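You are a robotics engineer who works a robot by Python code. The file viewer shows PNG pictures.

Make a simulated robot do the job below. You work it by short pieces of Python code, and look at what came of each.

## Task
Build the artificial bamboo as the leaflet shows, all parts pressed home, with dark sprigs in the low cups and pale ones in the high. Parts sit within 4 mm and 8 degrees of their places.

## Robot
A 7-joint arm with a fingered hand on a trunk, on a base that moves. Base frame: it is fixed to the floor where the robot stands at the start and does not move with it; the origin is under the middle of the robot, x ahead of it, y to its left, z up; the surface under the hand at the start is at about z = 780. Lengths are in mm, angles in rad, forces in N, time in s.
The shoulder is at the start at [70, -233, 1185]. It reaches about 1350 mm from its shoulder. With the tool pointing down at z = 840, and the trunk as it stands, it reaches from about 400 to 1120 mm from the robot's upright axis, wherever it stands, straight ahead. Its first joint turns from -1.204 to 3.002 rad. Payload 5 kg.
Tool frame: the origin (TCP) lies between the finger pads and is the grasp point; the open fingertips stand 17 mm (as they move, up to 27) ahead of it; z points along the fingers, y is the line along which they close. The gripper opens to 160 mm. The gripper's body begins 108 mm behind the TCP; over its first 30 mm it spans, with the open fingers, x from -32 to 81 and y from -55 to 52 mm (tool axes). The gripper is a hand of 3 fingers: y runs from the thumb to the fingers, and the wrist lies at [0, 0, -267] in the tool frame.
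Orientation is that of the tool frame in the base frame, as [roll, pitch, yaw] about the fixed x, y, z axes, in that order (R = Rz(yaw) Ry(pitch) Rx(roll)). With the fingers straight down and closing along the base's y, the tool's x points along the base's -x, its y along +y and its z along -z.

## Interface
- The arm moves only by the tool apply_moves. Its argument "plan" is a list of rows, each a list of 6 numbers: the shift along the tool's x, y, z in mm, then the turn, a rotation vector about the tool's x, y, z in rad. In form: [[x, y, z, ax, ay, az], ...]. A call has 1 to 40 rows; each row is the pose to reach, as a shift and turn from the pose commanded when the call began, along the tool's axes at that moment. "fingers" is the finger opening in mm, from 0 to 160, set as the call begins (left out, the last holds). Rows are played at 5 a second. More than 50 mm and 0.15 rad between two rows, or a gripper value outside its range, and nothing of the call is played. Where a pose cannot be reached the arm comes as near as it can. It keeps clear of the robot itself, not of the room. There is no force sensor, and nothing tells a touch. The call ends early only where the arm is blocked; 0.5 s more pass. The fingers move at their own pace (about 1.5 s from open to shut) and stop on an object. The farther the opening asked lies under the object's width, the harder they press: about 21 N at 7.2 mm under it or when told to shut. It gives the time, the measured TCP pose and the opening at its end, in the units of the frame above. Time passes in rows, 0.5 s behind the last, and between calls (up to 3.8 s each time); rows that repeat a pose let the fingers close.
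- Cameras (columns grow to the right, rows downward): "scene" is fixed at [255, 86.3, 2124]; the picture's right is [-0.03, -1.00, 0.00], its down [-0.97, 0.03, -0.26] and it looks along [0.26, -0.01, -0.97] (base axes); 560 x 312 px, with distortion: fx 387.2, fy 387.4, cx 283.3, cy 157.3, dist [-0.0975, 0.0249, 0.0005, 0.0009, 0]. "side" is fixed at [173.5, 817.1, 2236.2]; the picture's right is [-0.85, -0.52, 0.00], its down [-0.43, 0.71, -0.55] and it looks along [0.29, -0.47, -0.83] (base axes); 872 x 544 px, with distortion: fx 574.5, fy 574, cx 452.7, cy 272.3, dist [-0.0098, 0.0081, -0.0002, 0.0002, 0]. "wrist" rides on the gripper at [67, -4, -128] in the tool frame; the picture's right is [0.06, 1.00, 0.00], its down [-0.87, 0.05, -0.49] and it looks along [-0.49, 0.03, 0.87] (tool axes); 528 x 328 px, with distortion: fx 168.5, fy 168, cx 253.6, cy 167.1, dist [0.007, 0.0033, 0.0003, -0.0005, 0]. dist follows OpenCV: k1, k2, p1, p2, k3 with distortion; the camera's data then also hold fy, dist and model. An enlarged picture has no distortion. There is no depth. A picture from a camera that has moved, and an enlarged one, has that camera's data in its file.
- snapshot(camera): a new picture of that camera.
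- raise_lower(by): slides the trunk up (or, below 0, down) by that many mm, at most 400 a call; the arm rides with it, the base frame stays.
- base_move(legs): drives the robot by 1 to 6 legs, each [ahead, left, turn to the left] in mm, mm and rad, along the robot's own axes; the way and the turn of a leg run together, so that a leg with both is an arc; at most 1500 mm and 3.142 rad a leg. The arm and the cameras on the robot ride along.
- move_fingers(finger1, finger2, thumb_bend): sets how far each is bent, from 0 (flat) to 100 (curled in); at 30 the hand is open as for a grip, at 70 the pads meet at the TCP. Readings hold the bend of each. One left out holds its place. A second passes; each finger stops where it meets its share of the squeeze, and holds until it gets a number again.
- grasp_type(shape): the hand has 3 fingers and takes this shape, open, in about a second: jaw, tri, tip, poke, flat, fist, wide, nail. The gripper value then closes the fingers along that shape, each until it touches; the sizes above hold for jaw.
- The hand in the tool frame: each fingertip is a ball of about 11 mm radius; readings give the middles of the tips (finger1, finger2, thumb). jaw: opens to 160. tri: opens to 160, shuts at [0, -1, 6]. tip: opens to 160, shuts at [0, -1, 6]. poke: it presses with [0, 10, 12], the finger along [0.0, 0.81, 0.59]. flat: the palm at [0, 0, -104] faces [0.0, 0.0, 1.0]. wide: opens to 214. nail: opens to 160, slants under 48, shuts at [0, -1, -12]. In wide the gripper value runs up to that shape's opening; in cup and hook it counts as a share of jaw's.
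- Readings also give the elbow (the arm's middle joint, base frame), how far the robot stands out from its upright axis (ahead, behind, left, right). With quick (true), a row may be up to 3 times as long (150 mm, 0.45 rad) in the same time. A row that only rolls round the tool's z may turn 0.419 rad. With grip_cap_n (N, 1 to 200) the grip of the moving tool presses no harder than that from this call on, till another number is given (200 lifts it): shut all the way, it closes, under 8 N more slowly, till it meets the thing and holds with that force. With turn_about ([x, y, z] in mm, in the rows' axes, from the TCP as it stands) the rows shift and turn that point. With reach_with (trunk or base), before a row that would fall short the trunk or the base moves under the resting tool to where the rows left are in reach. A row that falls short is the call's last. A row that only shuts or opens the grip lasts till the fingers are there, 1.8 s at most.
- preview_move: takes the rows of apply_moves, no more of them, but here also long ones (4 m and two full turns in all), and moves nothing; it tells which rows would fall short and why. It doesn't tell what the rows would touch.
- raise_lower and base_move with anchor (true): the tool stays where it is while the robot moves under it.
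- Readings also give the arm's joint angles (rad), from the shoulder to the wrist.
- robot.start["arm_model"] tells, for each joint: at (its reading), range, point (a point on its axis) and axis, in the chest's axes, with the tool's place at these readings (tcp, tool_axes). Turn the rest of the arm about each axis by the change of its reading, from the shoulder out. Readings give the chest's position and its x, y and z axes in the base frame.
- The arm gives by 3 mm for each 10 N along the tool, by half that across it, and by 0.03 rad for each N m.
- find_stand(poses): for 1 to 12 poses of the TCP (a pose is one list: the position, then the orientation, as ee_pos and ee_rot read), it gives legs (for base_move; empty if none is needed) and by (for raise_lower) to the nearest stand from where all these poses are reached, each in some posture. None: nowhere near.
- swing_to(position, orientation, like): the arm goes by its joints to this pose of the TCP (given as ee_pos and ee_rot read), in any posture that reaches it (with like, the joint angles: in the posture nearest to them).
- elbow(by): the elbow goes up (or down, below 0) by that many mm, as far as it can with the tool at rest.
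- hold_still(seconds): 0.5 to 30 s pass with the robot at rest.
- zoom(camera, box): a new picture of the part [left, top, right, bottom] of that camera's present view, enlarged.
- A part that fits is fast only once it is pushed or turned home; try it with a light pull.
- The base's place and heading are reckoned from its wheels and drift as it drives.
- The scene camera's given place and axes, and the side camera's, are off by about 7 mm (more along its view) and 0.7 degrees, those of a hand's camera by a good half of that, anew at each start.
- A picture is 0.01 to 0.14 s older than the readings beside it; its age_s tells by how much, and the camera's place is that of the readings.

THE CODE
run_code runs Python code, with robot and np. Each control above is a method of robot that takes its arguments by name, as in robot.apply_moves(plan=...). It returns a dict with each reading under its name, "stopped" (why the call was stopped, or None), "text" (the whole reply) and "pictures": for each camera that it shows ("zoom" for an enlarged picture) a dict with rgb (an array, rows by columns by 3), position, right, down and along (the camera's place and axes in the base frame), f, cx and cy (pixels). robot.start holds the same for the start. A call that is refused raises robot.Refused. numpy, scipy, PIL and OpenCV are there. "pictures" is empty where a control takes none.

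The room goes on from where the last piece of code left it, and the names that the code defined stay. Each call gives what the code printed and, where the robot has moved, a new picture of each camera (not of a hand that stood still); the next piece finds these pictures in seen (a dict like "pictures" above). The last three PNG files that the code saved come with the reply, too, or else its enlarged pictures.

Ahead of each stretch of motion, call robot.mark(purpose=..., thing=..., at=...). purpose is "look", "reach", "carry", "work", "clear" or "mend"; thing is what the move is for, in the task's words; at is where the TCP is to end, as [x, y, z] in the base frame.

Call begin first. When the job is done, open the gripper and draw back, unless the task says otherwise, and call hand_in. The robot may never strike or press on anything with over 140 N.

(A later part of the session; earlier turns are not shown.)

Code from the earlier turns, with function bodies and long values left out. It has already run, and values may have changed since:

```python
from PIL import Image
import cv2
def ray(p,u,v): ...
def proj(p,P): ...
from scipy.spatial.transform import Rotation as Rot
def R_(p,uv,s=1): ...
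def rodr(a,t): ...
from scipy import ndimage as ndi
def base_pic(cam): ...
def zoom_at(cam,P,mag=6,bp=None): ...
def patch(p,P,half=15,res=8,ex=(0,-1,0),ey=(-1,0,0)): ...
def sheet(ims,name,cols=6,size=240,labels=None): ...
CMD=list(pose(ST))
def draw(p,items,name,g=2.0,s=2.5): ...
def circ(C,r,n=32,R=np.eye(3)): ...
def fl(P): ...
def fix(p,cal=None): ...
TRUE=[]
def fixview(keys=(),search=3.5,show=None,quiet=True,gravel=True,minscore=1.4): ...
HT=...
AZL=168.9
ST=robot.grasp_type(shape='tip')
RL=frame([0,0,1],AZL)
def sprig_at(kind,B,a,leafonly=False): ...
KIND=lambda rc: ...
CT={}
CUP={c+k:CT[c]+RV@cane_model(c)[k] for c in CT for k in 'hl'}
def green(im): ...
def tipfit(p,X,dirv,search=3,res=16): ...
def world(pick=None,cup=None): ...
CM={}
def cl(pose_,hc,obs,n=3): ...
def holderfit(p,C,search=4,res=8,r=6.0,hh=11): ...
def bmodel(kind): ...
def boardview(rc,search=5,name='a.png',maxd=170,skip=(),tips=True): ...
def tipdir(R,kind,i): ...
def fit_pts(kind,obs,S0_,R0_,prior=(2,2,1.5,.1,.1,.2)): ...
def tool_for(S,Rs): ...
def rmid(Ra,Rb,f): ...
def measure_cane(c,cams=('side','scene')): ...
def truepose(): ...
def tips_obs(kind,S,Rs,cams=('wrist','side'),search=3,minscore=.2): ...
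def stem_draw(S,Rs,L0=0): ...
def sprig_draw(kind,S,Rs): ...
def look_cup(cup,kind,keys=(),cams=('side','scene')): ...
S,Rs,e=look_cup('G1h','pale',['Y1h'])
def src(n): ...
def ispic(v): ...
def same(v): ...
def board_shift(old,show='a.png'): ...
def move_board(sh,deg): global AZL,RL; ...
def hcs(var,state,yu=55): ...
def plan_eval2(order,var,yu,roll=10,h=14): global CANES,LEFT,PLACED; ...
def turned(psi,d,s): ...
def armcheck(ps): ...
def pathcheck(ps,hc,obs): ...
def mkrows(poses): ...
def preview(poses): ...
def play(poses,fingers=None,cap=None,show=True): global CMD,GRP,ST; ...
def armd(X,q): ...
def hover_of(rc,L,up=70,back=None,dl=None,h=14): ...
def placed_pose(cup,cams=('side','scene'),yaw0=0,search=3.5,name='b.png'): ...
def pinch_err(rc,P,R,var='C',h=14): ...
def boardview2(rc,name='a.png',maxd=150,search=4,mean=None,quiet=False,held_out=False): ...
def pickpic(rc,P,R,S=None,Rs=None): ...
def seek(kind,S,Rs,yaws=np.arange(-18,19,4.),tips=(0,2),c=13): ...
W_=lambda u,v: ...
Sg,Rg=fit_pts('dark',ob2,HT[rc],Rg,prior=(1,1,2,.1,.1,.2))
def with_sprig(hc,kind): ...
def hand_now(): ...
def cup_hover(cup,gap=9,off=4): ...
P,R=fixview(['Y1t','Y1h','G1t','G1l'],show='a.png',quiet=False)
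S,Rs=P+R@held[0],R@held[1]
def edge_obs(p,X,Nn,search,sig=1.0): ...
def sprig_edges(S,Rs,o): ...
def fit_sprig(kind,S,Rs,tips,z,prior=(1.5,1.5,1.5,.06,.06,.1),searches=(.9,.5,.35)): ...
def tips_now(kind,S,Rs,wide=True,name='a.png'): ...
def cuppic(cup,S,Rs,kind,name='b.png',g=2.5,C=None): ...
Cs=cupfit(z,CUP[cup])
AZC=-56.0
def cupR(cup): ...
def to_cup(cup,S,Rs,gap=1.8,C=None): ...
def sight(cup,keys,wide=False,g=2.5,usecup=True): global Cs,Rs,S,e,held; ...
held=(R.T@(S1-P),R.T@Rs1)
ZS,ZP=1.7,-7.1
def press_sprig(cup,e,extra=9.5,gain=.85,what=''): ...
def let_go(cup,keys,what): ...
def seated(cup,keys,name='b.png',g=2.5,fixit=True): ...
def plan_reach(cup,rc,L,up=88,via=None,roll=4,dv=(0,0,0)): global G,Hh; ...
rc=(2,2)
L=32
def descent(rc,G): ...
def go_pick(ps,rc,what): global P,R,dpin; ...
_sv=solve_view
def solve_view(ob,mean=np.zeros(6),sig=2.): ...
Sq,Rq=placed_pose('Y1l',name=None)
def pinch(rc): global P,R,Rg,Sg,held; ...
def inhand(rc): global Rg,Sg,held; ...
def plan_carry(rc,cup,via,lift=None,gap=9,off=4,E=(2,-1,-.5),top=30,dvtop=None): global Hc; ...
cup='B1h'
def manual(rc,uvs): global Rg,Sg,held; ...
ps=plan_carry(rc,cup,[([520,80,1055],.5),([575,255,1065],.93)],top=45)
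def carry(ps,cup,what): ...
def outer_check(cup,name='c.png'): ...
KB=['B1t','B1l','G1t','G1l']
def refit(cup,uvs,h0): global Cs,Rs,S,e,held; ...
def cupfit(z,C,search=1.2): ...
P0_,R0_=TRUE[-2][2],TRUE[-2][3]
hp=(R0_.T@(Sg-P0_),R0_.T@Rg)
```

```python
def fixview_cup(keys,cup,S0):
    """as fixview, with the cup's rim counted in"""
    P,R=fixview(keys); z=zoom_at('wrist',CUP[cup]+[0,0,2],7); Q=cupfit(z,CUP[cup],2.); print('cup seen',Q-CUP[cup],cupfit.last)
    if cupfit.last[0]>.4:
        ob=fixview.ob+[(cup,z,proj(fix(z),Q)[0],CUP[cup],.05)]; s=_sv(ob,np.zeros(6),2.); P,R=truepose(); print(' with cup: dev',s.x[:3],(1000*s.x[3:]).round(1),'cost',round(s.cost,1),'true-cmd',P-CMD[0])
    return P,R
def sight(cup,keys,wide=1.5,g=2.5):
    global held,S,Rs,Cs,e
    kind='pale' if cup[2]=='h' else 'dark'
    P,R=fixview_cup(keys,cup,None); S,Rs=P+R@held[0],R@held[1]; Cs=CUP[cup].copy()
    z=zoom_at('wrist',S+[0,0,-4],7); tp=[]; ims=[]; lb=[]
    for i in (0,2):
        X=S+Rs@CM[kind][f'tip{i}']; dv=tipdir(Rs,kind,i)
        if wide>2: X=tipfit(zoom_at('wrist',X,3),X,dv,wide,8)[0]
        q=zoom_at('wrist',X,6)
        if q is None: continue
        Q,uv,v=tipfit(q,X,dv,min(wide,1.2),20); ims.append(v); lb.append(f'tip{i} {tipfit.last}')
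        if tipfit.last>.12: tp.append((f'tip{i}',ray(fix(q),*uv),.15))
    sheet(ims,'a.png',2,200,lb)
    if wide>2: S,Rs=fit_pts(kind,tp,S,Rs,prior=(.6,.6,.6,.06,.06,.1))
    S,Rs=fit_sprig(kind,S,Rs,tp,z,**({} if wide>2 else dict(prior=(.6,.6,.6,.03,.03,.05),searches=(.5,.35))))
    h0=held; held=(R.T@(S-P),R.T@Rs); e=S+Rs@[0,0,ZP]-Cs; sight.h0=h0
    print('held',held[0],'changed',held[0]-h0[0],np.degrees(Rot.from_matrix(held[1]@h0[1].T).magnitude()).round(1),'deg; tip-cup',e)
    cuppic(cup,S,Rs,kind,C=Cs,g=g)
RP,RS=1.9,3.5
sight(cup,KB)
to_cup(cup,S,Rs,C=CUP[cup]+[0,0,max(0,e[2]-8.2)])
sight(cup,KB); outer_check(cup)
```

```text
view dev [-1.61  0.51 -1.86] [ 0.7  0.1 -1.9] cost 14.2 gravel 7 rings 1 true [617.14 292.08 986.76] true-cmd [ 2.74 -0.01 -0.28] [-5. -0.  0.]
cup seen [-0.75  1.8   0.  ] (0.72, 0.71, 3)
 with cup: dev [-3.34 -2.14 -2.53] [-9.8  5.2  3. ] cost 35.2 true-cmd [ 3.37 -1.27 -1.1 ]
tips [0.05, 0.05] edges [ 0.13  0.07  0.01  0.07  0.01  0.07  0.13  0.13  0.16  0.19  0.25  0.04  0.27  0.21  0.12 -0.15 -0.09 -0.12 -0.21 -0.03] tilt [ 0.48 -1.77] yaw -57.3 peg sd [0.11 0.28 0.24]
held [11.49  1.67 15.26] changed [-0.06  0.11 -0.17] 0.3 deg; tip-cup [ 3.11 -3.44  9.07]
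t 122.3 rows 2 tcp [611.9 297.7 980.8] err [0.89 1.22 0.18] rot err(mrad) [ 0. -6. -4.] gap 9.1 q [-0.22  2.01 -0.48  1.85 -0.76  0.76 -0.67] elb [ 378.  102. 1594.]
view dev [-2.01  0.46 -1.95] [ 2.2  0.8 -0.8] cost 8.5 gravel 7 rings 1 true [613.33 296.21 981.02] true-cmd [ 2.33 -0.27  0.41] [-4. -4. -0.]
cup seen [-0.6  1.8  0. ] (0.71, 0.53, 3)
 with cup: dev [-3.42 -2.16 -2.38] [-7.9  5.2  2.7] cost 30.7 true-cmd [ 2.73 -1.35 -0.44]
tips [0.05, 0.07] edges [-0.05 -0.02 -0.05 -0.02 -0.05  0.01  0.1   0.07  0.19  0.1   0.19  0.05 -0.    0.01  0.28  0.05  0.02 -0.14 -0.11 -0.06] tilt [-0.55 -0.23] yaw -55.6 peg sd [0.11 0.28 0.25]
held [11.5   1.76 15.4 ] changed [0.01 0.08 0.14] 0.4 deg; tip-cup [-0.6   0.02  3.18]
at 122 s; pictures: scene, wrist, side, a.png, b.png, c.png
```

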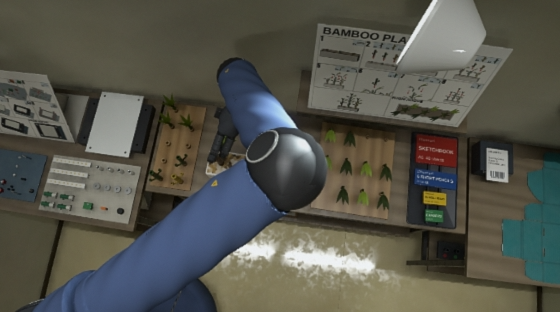

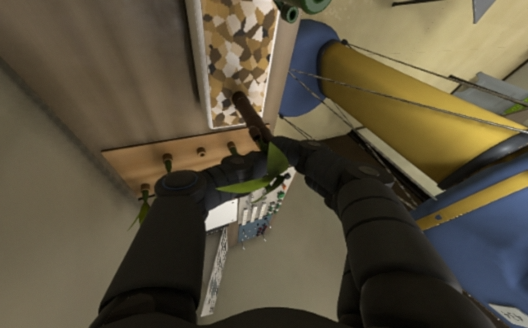

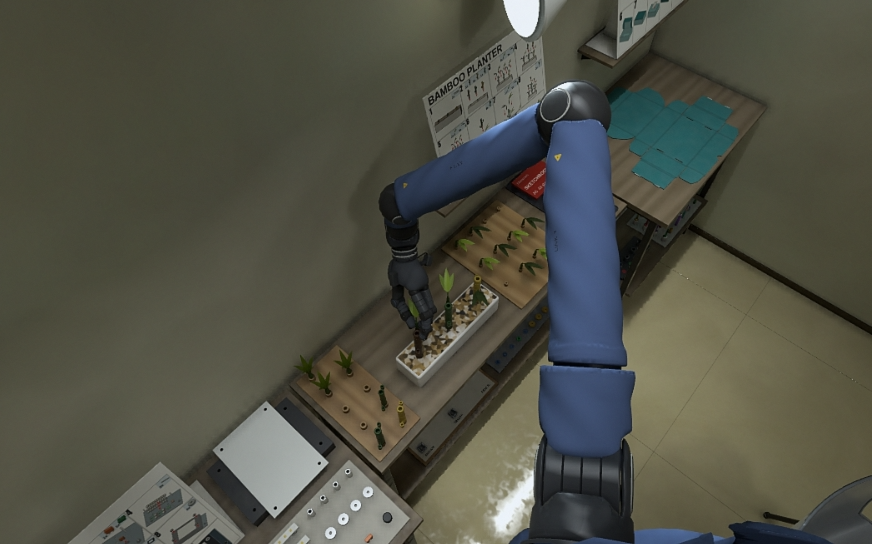

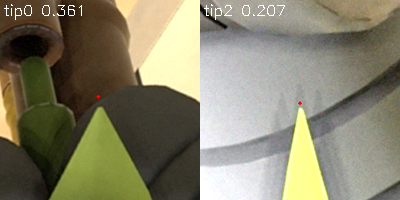

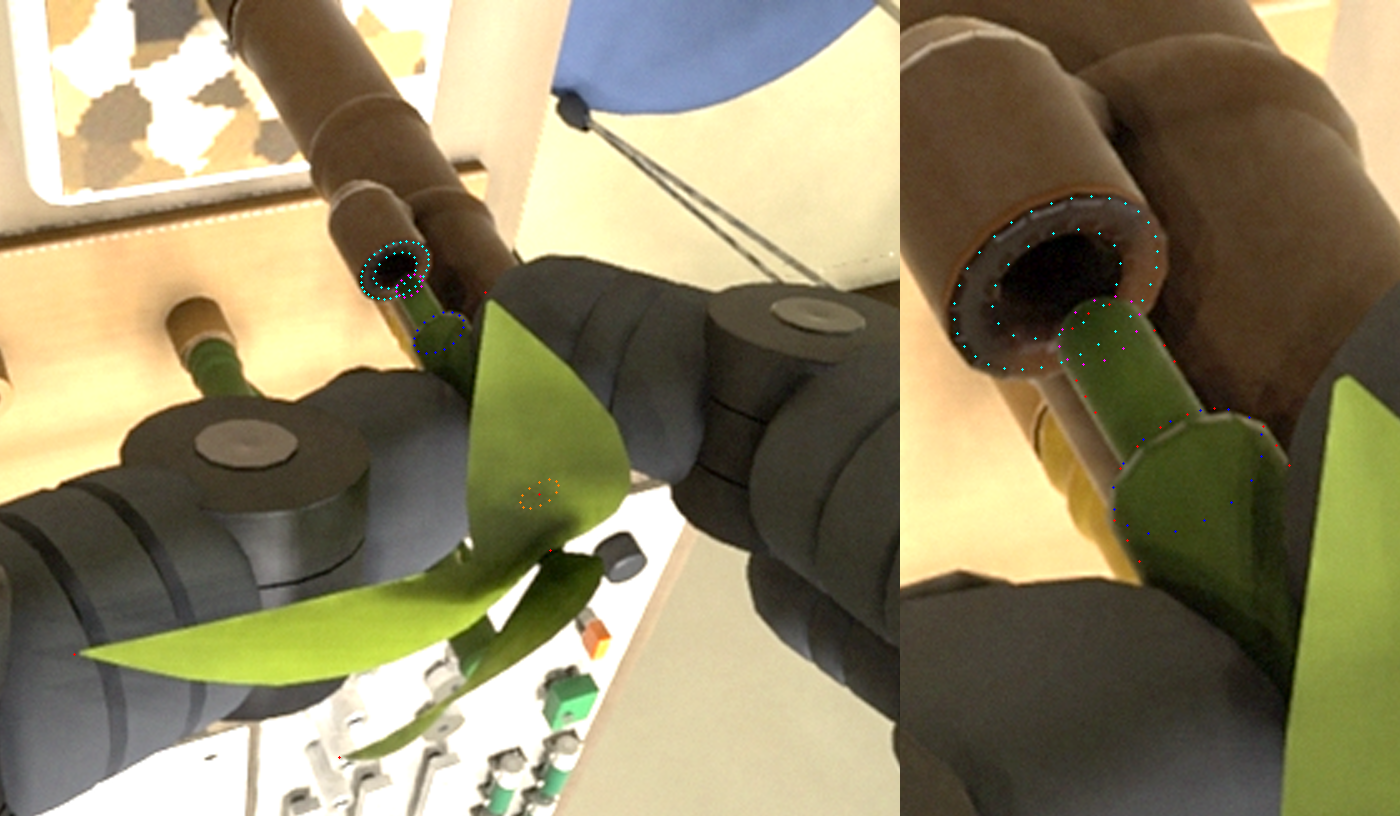

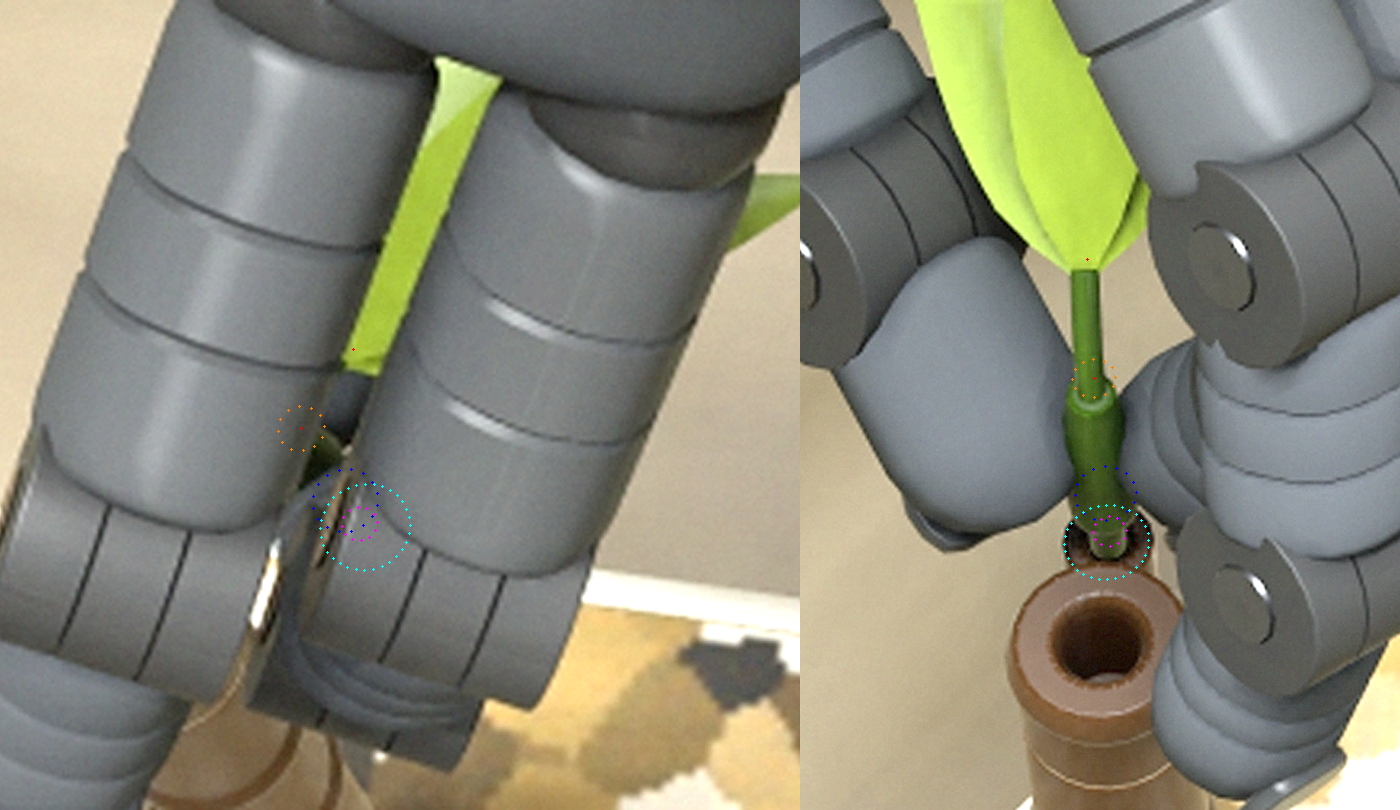

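```python
def side_depth(cup,kind,name='c.png'):
    """slide the fit along the hand camera's ray till peg and cup agree in the side view"""
    z=zoom_at('side',S+[0,0,4],20); o=fix(z)['position']; Cq=cupfit(z,CUP[cup],1.); rw=S-fix(base_pic('wrist'))['position']; rw/=np.linalg.norm(rw)
    f=ndi.gaussian_filter(np.sqrt(z['rgb'].astype(np.float32)+4),(1.5,1.5,0)); q=fix(z); best=[]
    for lam in np.arange(-2.5,2.6,.1):
        X,Nn,tag=sprig_edges(S+lam*rw,Rs,o); m=np.array([t!='side' for t in tag]); g=0
        a,b=proj(q,X[m]+.25*Nn[m]),proj(q,X[m]-.25*Nn[m]); g=np.linalg.norm(np.stack([ndi.map_coordinates(f[...,k],a.T[::-1],order=1)-ndi.map_coordinates(f[...,k],b.T[::-1],order=1) for k in range(3)],1),axis=1)
        best.append((round(float(np.sqrt(g).mean()),2),round(lam,1)))
    print('cup in side view',Cq-CUP[cup],cupfit.last,'best',sorted(best,reverse=True)[:6],'ray',rw)
    lam=sorted(best,reverse=True)[0][1]; A=[]
    for l in (0,lam):
        A.append(draw(z,[(sprig_edges(S+l*rw,Rs,o)[0],(255,0,0)),(circ(Cq,4.9),(0,255,255)),(circ(Cq,2.9,16),(0,255,255))],None,3,3)[450:1250,1008:1608])
    Image.fromarray(np.hstack(A)).save(name); return lam,rw
lam,rw=side_depth(cup,'pale'); print(e+lam*rw)
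```

```text
cup in side view [-0.05 -0.25  0.  ] (0.58, 0.4, 2) best [(1.0, np.float64(1.7)), (0.98, np.float64(1.6)), (0.97, np.float64(1.8)), (0.93, np.float64(2.4)), (0.93, np.float64(2.3)), (0.92, np.float64(1.5))] ray [-0.26  0.73 -0.63]
[-1.04  1.26  2.11]
at 122 s; pictures: c.png
```

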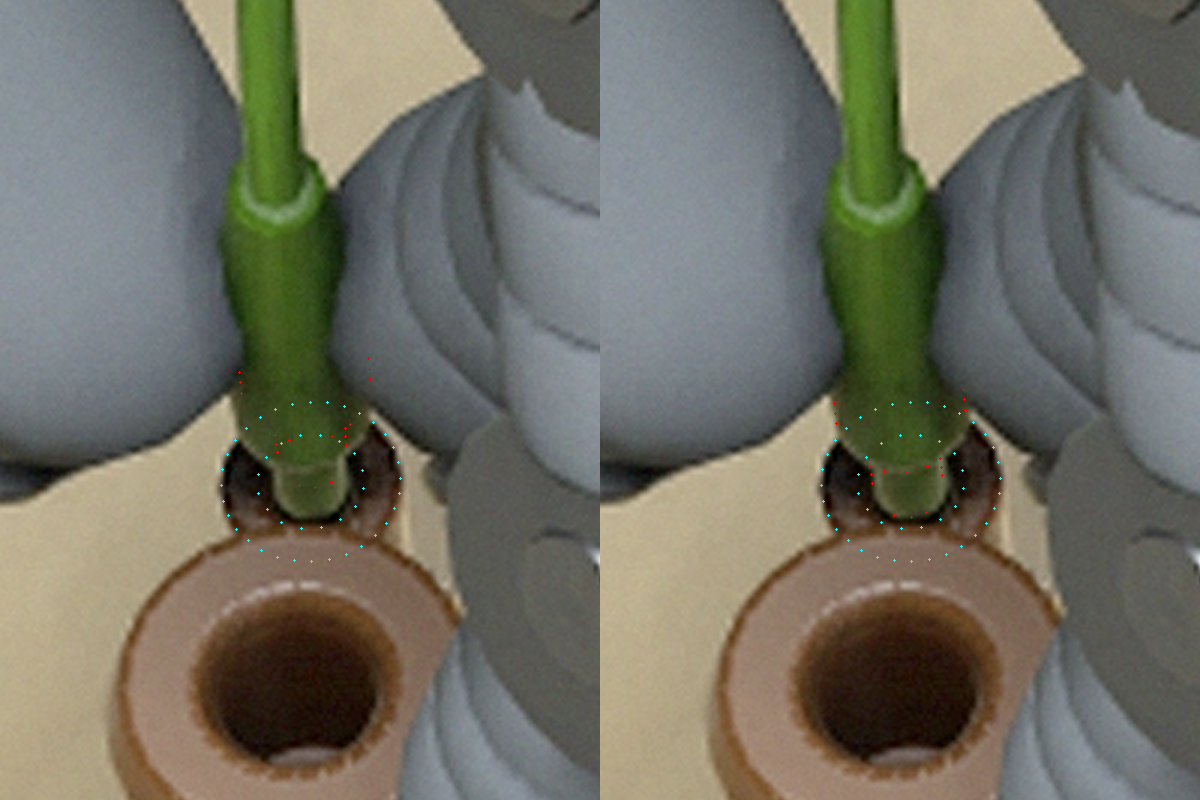

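```python
press_sprig(cup,np.array([-1.05,1.4,2.05]),gain=.95,what='press the pale sprig home in the high cup')
Sp,Rp=seated(cup,KB); S,Rs,Cs=Sp,Rp,CUP[cup]; outer_check(cup)
```

```text
t 124.1 rows 7 tcp [613.8 296.1 964.8] err [ 2.85 -0.38  4.53] rot err(mrad) [-2. -0. -1.] gap 8.6 q [-0.26  1.99 -0.45  1.83 -0.76  0.75 -0.68] elb [ 385.  103. 1583.]
[68.0, 48.0, 76.0] [[15.1, 18.4, 3.3], [-14.7, 53.7, 6.2], [0.6, 0.1, -1.3]]
view dev [-2.23 -0.55 -0.87] [ 2.9  0.  -0.7] cost 9.6 gravel 7 rings 1 true [616.01 295.19 965.07] true-cmd [ 5.05 -1.29  4.81] [-7. -0.  1.]
resid [('tip0', 0.04), ('tip2', 0.16), ('tip2', 0.6), ('pt', 0.01)] seat [604.9  291.29 952.66] tilt [-0.17  0.04] yaw -55.8 peg sd [0.21 0.21 0.55]
shoulder over cup 0.82 lean toward leaf -0.1 hand past seat 3.9
at 124 s; pictures: scene, wrist, side, a.png, b.png, c.png
```

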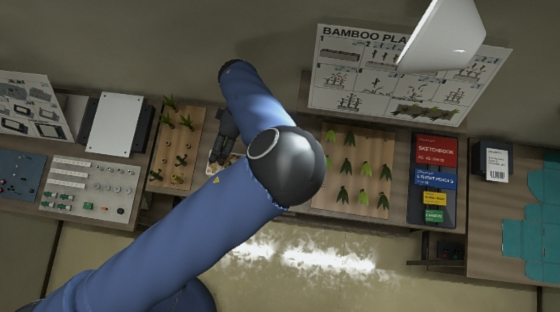

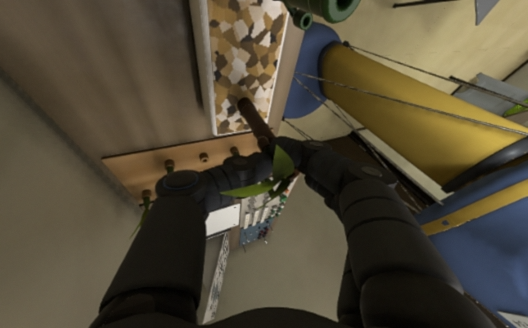

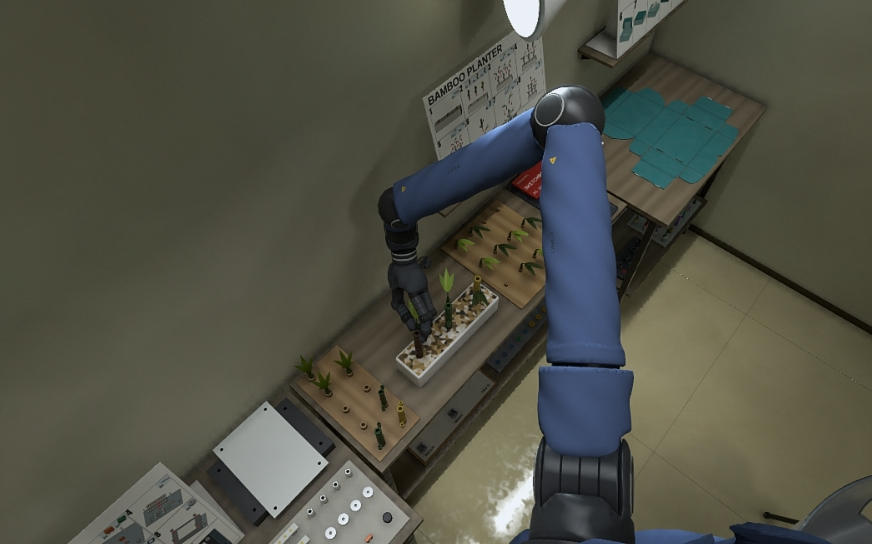

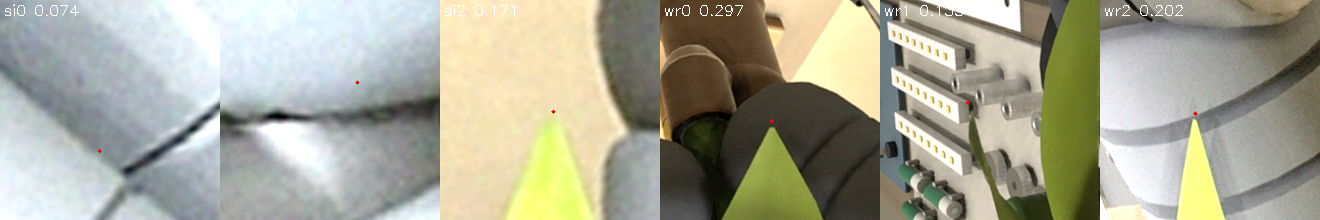

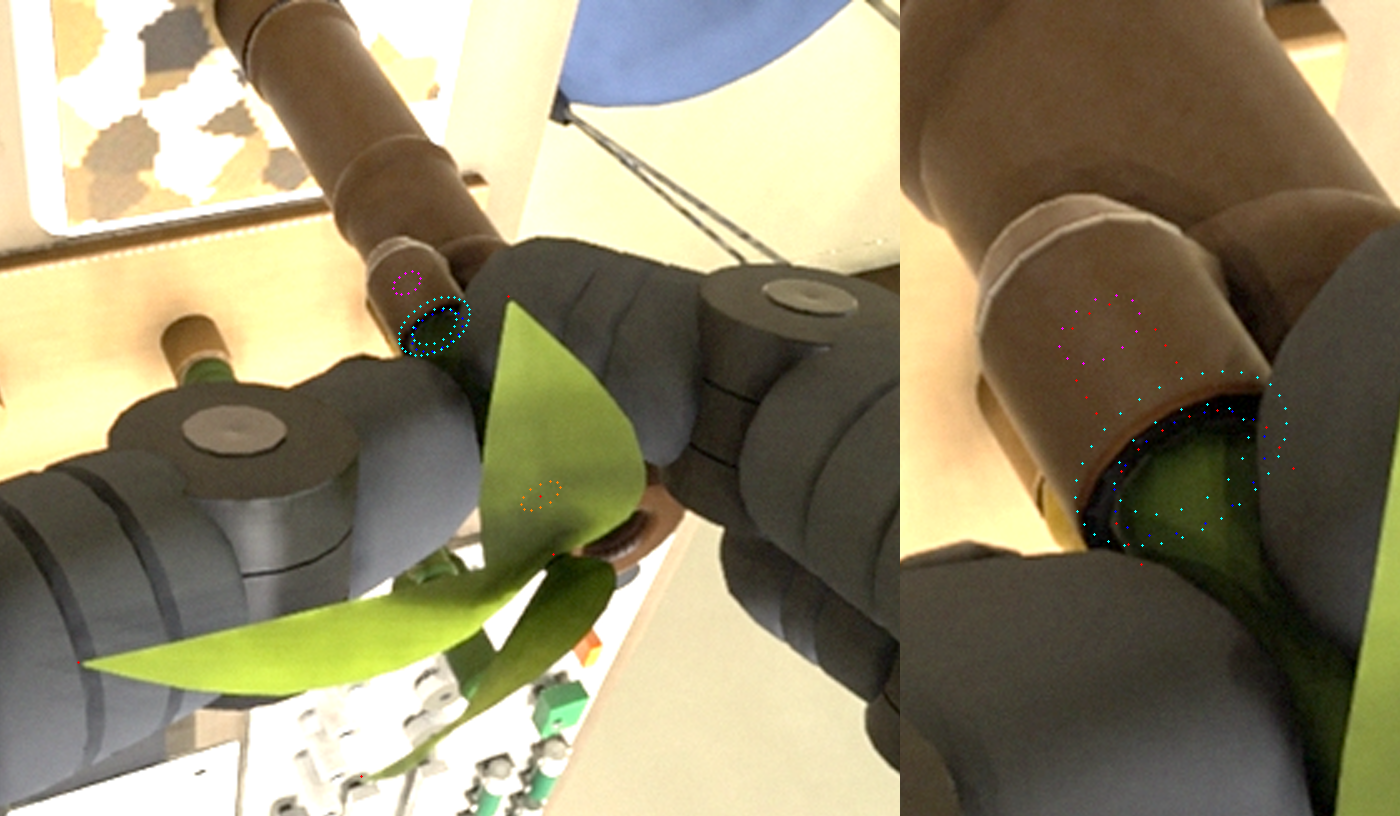

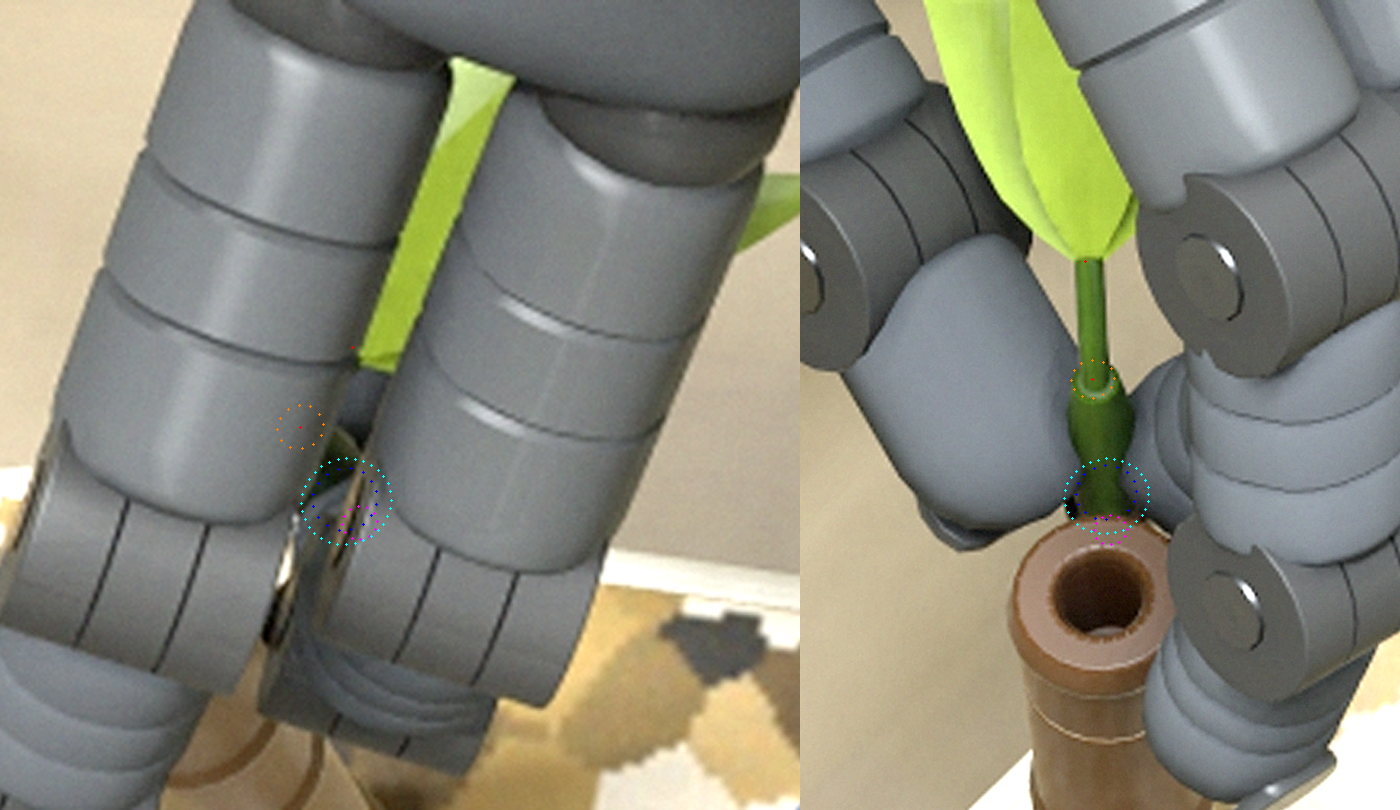

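```python
P,R=truepose(); t2=P+R@np.array(ST['fingertips'][1]); print('spare finger to cane',np.linalg.norm((t2-CT['B1'])[:2])-20.5,t2[2]-CT['B1'][2])
assert np.linalg.norm((t2-CT['B1'])[:2])-20.5>3
Sq,Rq=let_go(cup,KB,'pale sprig'); print('turned by',np.degrees(Rot.from_matrix(Rq@Rp.T).as_rotvec()))
rc=(2,1); L=33
ps=plan_reach(cup,rc,L,via=[([560,230,1070],.12),([520,60,1040],.6)],roll=8)
```

```text
spare finger to cane 2.560659226583052 8.502894286413039
Traceback (most recent call last):
  File "code128", line 2, in <module>
    assert np.linalg.norm((t2-CT['B1'])[:2])-20.5>3
           ^^^^^^^^^^^^^^^^^^^^^^^^^^^^^^^^^^^^^^^^
AssertionError
at 124 s; pictures: none, as the robot has not moved
```

```python
print(t2-CT['B1'])
Sq,Rq=let_go(cup,KB,'pale sprig'); print('turned by',np.degrees(Rot.from_matrix(Rq@Rp.T).as_rotvec()))
rc=(2,1); L=33
ps=plan_reach(cup,rc,L,via=[([560,230,1070],.12),([520,60,1040],.6)],roll=8)
```

```text
[-22.28   5.94   8.5 ]
bend [63.0, 48.0, 65.0] tips [[15.3, 25.5, 6.5], [-14.7, 53.7, 6.2], [-0.2, -20.7, 4.6]] gap 32.4
view dev [-1.93  0.04 -1.53] [1.2 0.7 1.6] cost 10.8 gravel 7 rings 1 true [614.04 296.44 959.5 ] true-cmd [ 3.09 -0.04 -0.77] [-4. -3. -0.]
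resid [('tip0', 0.0), ('tip2', 0.01), ('pt', 0.02)] seat [604.89 291.29 951.94] tilt [-0.6   0.27] yaw -55.2 peg sd [0.21 0.21 0.73]
shoulder over cup 0.1 lean toward leaf -0.6 hand past seat 8.79
turned by [-0.23 -0.43  0.54]
22 rows [('B1', (3.8, 'f1t', 0)), ('B1h', (4.1, 'th', 1)), ((2, 1), (18.0, 'tht', 19)), ('shelf', (27.8, 'f2t', 21)), ((2, 0), (37.1, 'f1t', 19))]
('arm clearance', 31, 21, 'q end', array([ 1.19,  1.94, -1.94,  1.42, -0.21,  0.28,  0.73]), 'marg', 0.33)
every row is in reach
at 125 s; pictures: scene, wrist, side, c.png, a.png, b.png
```

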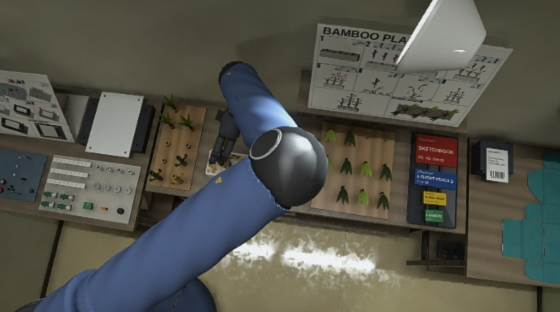

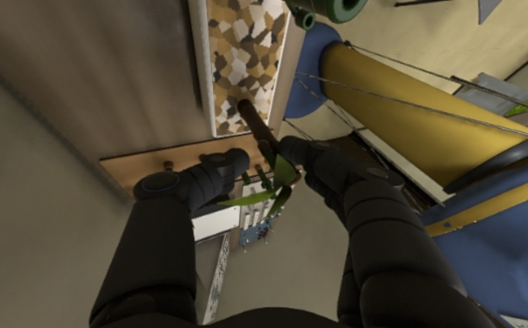

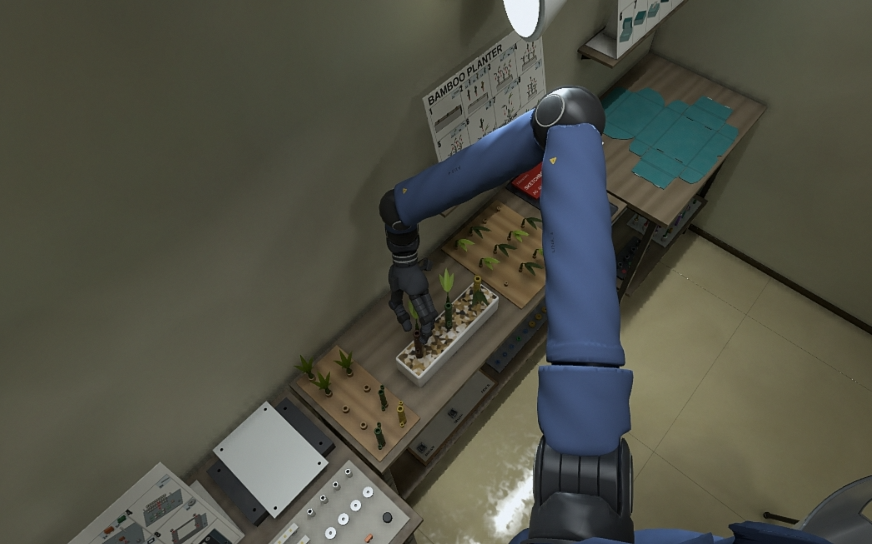

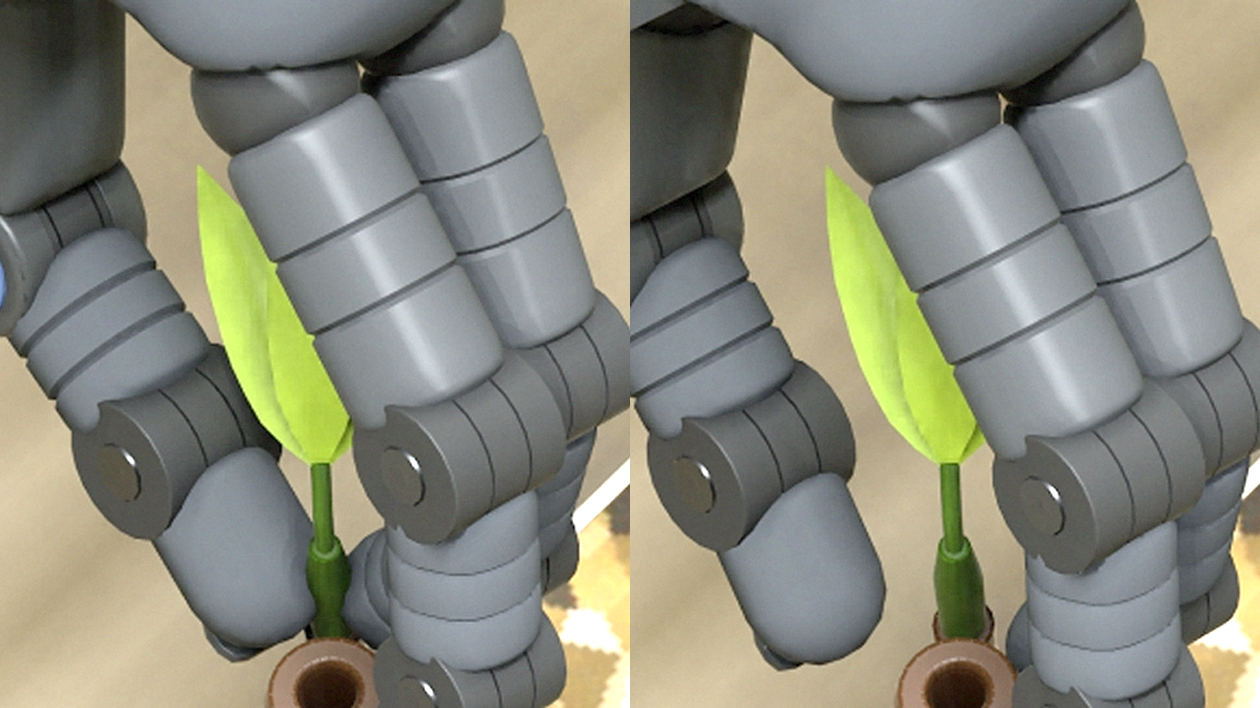

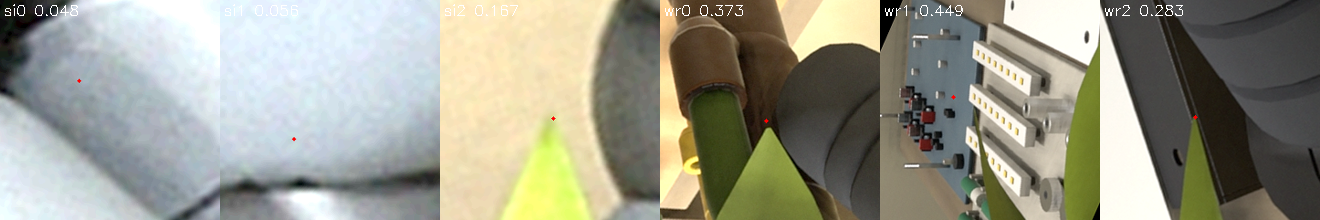

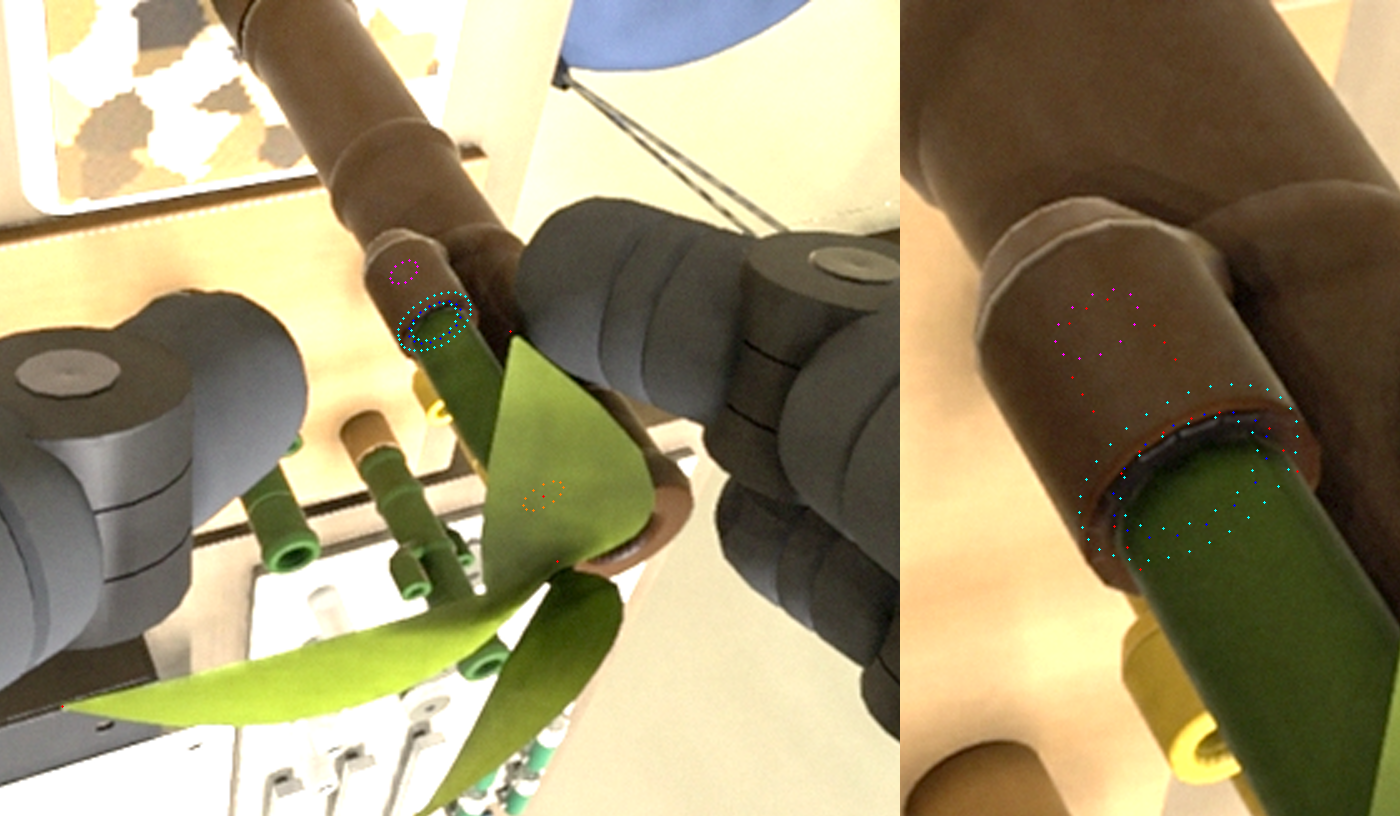

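```python
def own_world(cup,rc=None):
    o=world(rc,cup)
    if cup[2]!='t': o[cup]=sprig_at('pale' if cup[2]=='h' else 'dark',CUP[cup],AZC+(0 if cup[2]=='h' else 180),True)
    return o
def best_exit(cup,up=88):
    P,R=truepose(); o={k:v for k,v in own_world(cup).items() if isinstance(k,str) and k!='planter'}; hc=hand_now(); F=cupR(cup); res=[]
    for a in (-12,-6,0,6):
        for b in (-8,-4,0,4,8):
            dv=F@[a,b,0]; c=[cl((P+(dv+[0,0,up])*f,R),hc,o)[0][1] for f in np.linspace(.05,1,16)]
            res.append((round(min(c)+.5*min(c[3:])-.02*np.hypot(a,b),2),a,b,min(c),min(c[3:]),dv))
    res.sort(key=lambda x:-x[0]); print('exit',res[0][:5]); return res[0][5]
dv=best_exit(cup)
ps=plan_reach(cup,rc,L,via=[([560,230,1070],.12),([520,60,1040],.6)],roll=8,dv=dv)
```

```text
exit (np.float64(6.16), 6, 4, 3.8, 5.0)
22 rows [('B1', (3.8, 'f1t', 0)), ('B1h', (5.5, 'th', 1)), ((2, 1), (18.0, 'tht', 19)), ('shelf', (27.8, 'f2t', 21)), ((2, 0), (37.1, 'f1t', 19))]
('arm clearance', 31, 21, 'q end', array([ 1.2 ,  1.95, -1.94,  1.42, -0.22,  0.28,  0.73]), 'marg', 0.33)
every row is in reach
at 125 s; pictures: scene, wrist, side
```

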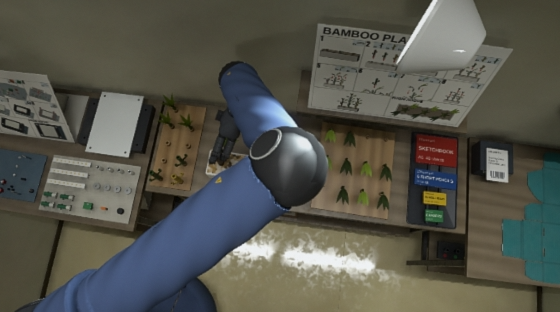

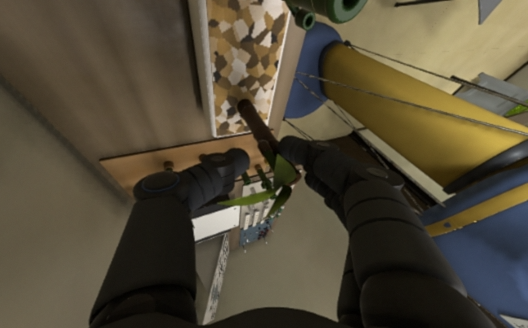

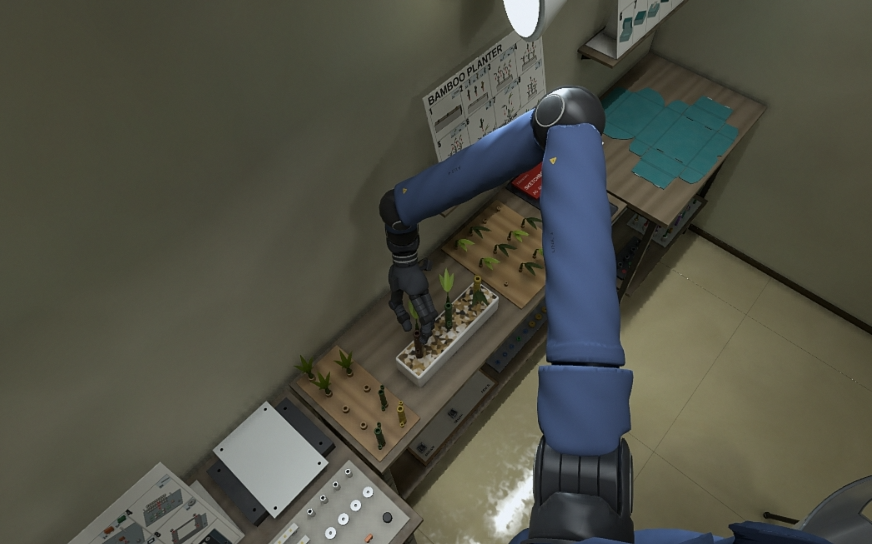

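```python
def leaf_polys(kind):
    m=CM[kind]; out=[]
    for i in range(3):
        a,b=m['base'],m[f'tip{i}']; d=b-a; w=np.cross(d,[0,0,1]); w/=np.linalg.norm(w); t=np.linspace(0,1,12)[:,None]
        c=a+d*t+np.array([0,0,5.])*np.sin(np.pi*t); h=7.2*np.sin(np.pi*t**.75); out.append((c+w*h,c-w*h))
    return out
def mask_seed(kind,S,Rs,yaws=np.arange(-12,28,3.),c=13):
    from scipy.optimize import minimize as mz
    q=zoom_at('wrist',S+Rs@[30,0,42],2.2); g=ndi.gaussian_filter(green(q['rgb']),1.); M=np.clip((g-.04)/.08,0,1); fq=fix(q); LP=leaf_polys(kind); cc=np.array([0,0,c])
    def T(x):
        R=Rs@rodr([0,0,1],np.radians(x[0])); R=Rot.from_rotvec(np.radians([x[1],x[2],0])).as_matrix()@R; return S+Rs@cc-R@cc,R
    def f(x):
        S_,R_s=T(x); im=np.zeros(M.shape,np.uint8)
        for a,b in LP:
            A,B=proj(fq,S_+a@R_s.T),proj(fq,S_+b@R_s.T)
            for j in range(len(A)-1): cv2.fillConvexPoly(im,np.round(np.array([A[j],A[j+1],B[j+1],B[j]])*8).astype(np.int32),1,8,3)
        return -(im*(2*M-1)).sum()/1000+.01*(x[1]**2+x[2]**2)
    x0=min(([y,0,0] for y in yaws),key=f); r=mz(f,x0,method='Nelder-Mead',options=dict(initial_simplex=np.array(x0)+np.vstack([np.zeros(3),2*np.eye(3)]),xatol=.1,fatol=.01))
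    print('mask seed',r.x.round(1),round(r.fun,1)); return T(r.x)
def inhand(rc):
    global Sg,Rg,held
    kind=KIND(rc); Sg,Rg=mask_seed(kind,HT[rc]+[0,0,.7],RL@rodr([0,1,0],.03)); ax=[((0,0,-1),(HT[rc],np.array([0,0,1.])),.3)]
    tp,ims,lb=tips_obs(kind,Sg,Rg,('wrist',),2.5,.2); tp=[t for t in tp if t[0]!='tip1']; sheet(ims,'a.png',3,200,lb)
    Sg,Rg=fit_pts(kind,tp+ax,Sg,Rg,prior=(1,1,.7,.03,.03,.05))
    held=(R.T@(Sg-P),R.T@Rg); print('held',held[0],'roll',round((np.degrees(np.arctan2(Rg[1,0],Rg[0,0]))-AZL+180)%360-180,1)); pickpic(rc,P,R,Sg,Rg)
go_pick(ps,rc,'dark sprig')
placed_pose('B1h',name=None)
```

```text
t 130.2 rows 22 tcp [ 682.4 -147.9  888.6] err [0.18 0.13 1.6 ] rot err(mrad) [-0.  1.  2.] gap 32.8 q [ 1.02  1.94 -1.86  1.45 -0.12  0.28  0.8 ] elb [ 171.    2. 1465.]
(2, 1) [-0.1  0.2] (0.42, 0.06); (2, 0) [-0.1  0.3] (0.66, 0.38); (2, 2) [0. 0.] (0.79, 0.53); (1, 2) [-0.1  0.2] (0.7, 0.23); (2, 3) [ 0.1 -0.1] (0.86, 0.56); t(2, 1)0 0.3; t(2, 1)1 0.1; t(2, 1)2 0.5; t(2, 0)0 0.1; t(2, 0)2 0.2; 
view dev [-2.19  1.16  4.03] [-2.9 -0.2 -0. ] cost 5.2 n 9 true-cmd [ 2.58 -2.17  0.38] [1. 2. 2.]
('board', 7.5, 'tht') ('arm clearance', 26)
t 131.6 rows 5 tcp [ 694.9 -151.6  817.7] err [-1.26 -0.97  1.11] rot err(mrad) [-2. -2.  1.] gap 32.8 q [ 1.02  1.82 -1.96  1.34 -0.06  0.29  0.85] elb [ 227.    5. 1425.]
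(2, 1) [0.3 0.1] (0.63, 0.39); (2, 0) [0.1 0.5] (0.63, 0.4); (2, 2) [ 0.5 -0.4] (0.8, 0.02); (1, 2) [-0.2 -0.1] (0.64, 0.32); t(2, 1)0 0.1; t(2, 1)2 0.0; t(2, 0)0 0.2; t(2, 0)2 0.4; 
view dev [-1.63  0.69  3.91] [-3.1 -1.4  0.4] cost 4.1 n 8 true-cmd [ 2.94 -3.   -1.07] [-3. -0. -1.]
stem from pinch point, tool [ 0.83  0.74 -1.86] base [-1.2   1.02  1.49]
resid [('tip2', 0.03), ('pt', 0.0)] seat [604.89 291.3  952.68] tilt [-0.1   0.08] yaw -56.0 peg sd [0.29 0.29 1.02]
B1h seat-cup [-0.01  0.   -0.87]
at 132 s; pictures: scene, wrist, side, c.png, a.png
```

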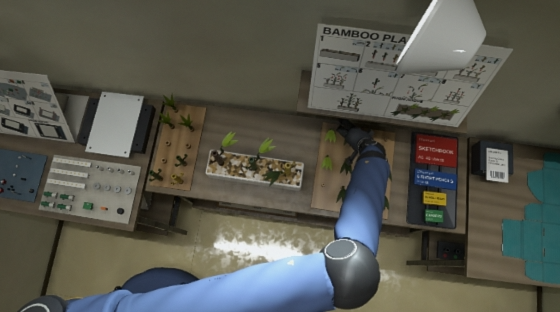

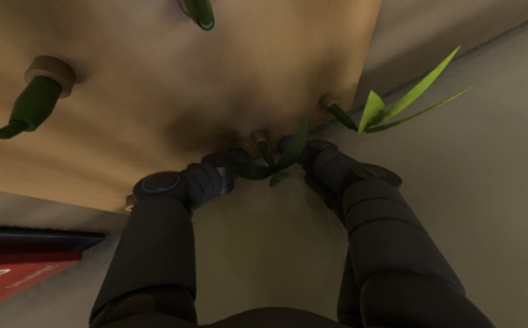

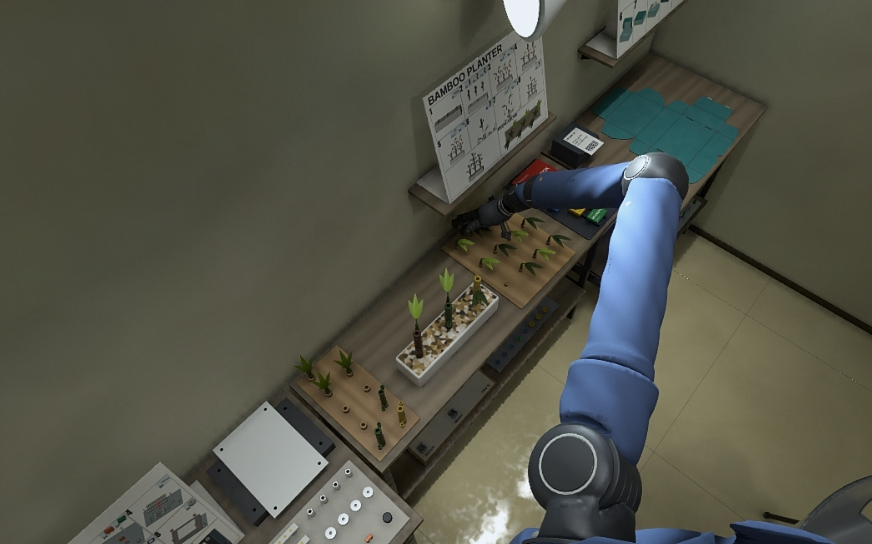

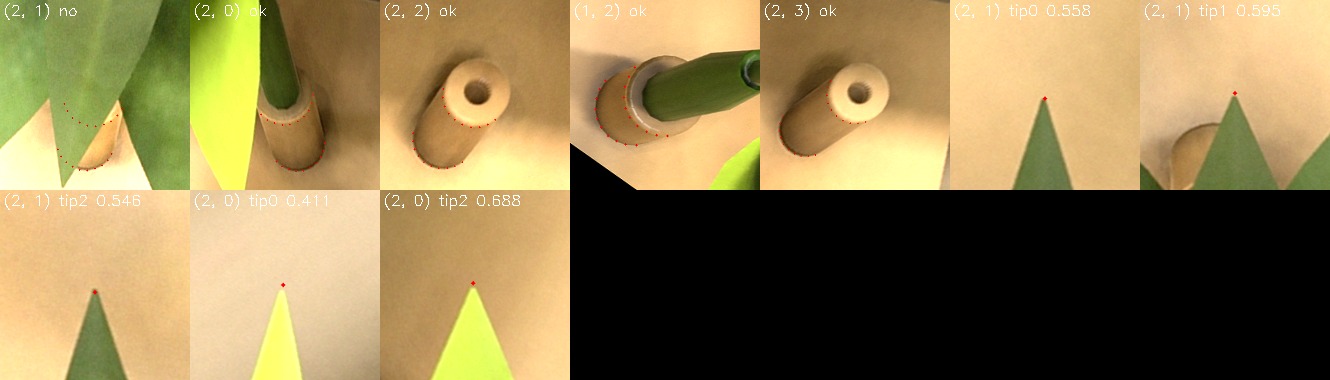

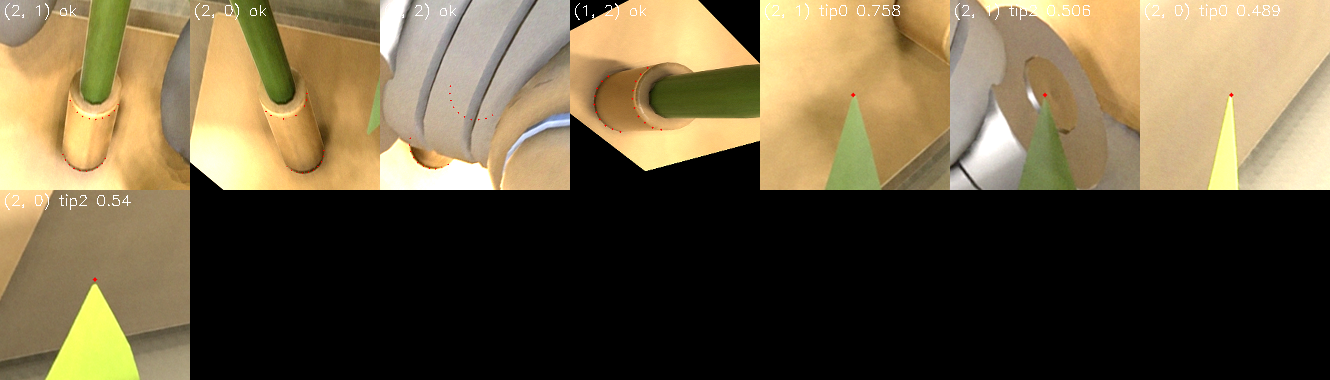

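```python
pinch(rc); cup='B1l'
ps=plan_carry(rc,cup,[([500,100,1035],.6),([520,270,1030],1.)],top=35)
```

```text
bend [68.0, 48.0, 74.0] tips [[14.5, 15.6, 3.8], [-14.7, 53.7, 6.2], [-0.4, -3.1, 1.0]] gap 10.0
view dev [-1.29  0.52  3.48] [-6.3 -1.5 -1.6] cost 18.6 n 5 true-cmd [ 2.83 -3.01 -0.51] [-7. -2. -1.]
mask seed [-1.1 -1.9  0.7] -4.1
resid [('tip0', 0.13), ('tip2', 0.11), ('pt', 0.12)] seat [ 698.41 -144.59  798.67] tilt [-0.73  2.75] yaw 168.4 peg sd [0.34 0.31 0.74]
held [13.19  0.44 14.54] roll -0.3
20 rows [('B1', (5.9, 'tht', 19)), ('shelf', (14.3, 'f2t', 1)), ('board', (17.6, 'sprig', 1)), ((2, 0), (18.6, 'f1', 1)), ('B1h', (21.9, 'f2t', 19))]
('arm clearance', 28, 2, 'q end', array([-0.76,  2.56, -0.44,  2.51, -0.32, -0.82,  2.83]), 'marg', 0.0)
would fall short: row 14, 15, 16, 17, 18, 19, 20 (row 14: joint 4 at its end (1 is at the shoulder); short by 44.0 mm and 0.087 rad; another posture of the arm reaches the last pose; with reach_with the robot looks for a place from which the rows are in reach)
at the seat [('B1', 2.3, 'tht'), ('B1h', 18.2, 'f2t'), ('G1', 92.7, 'tht')]
at 133 s; pictures: scene, wrist, side, a.png, b.png
```

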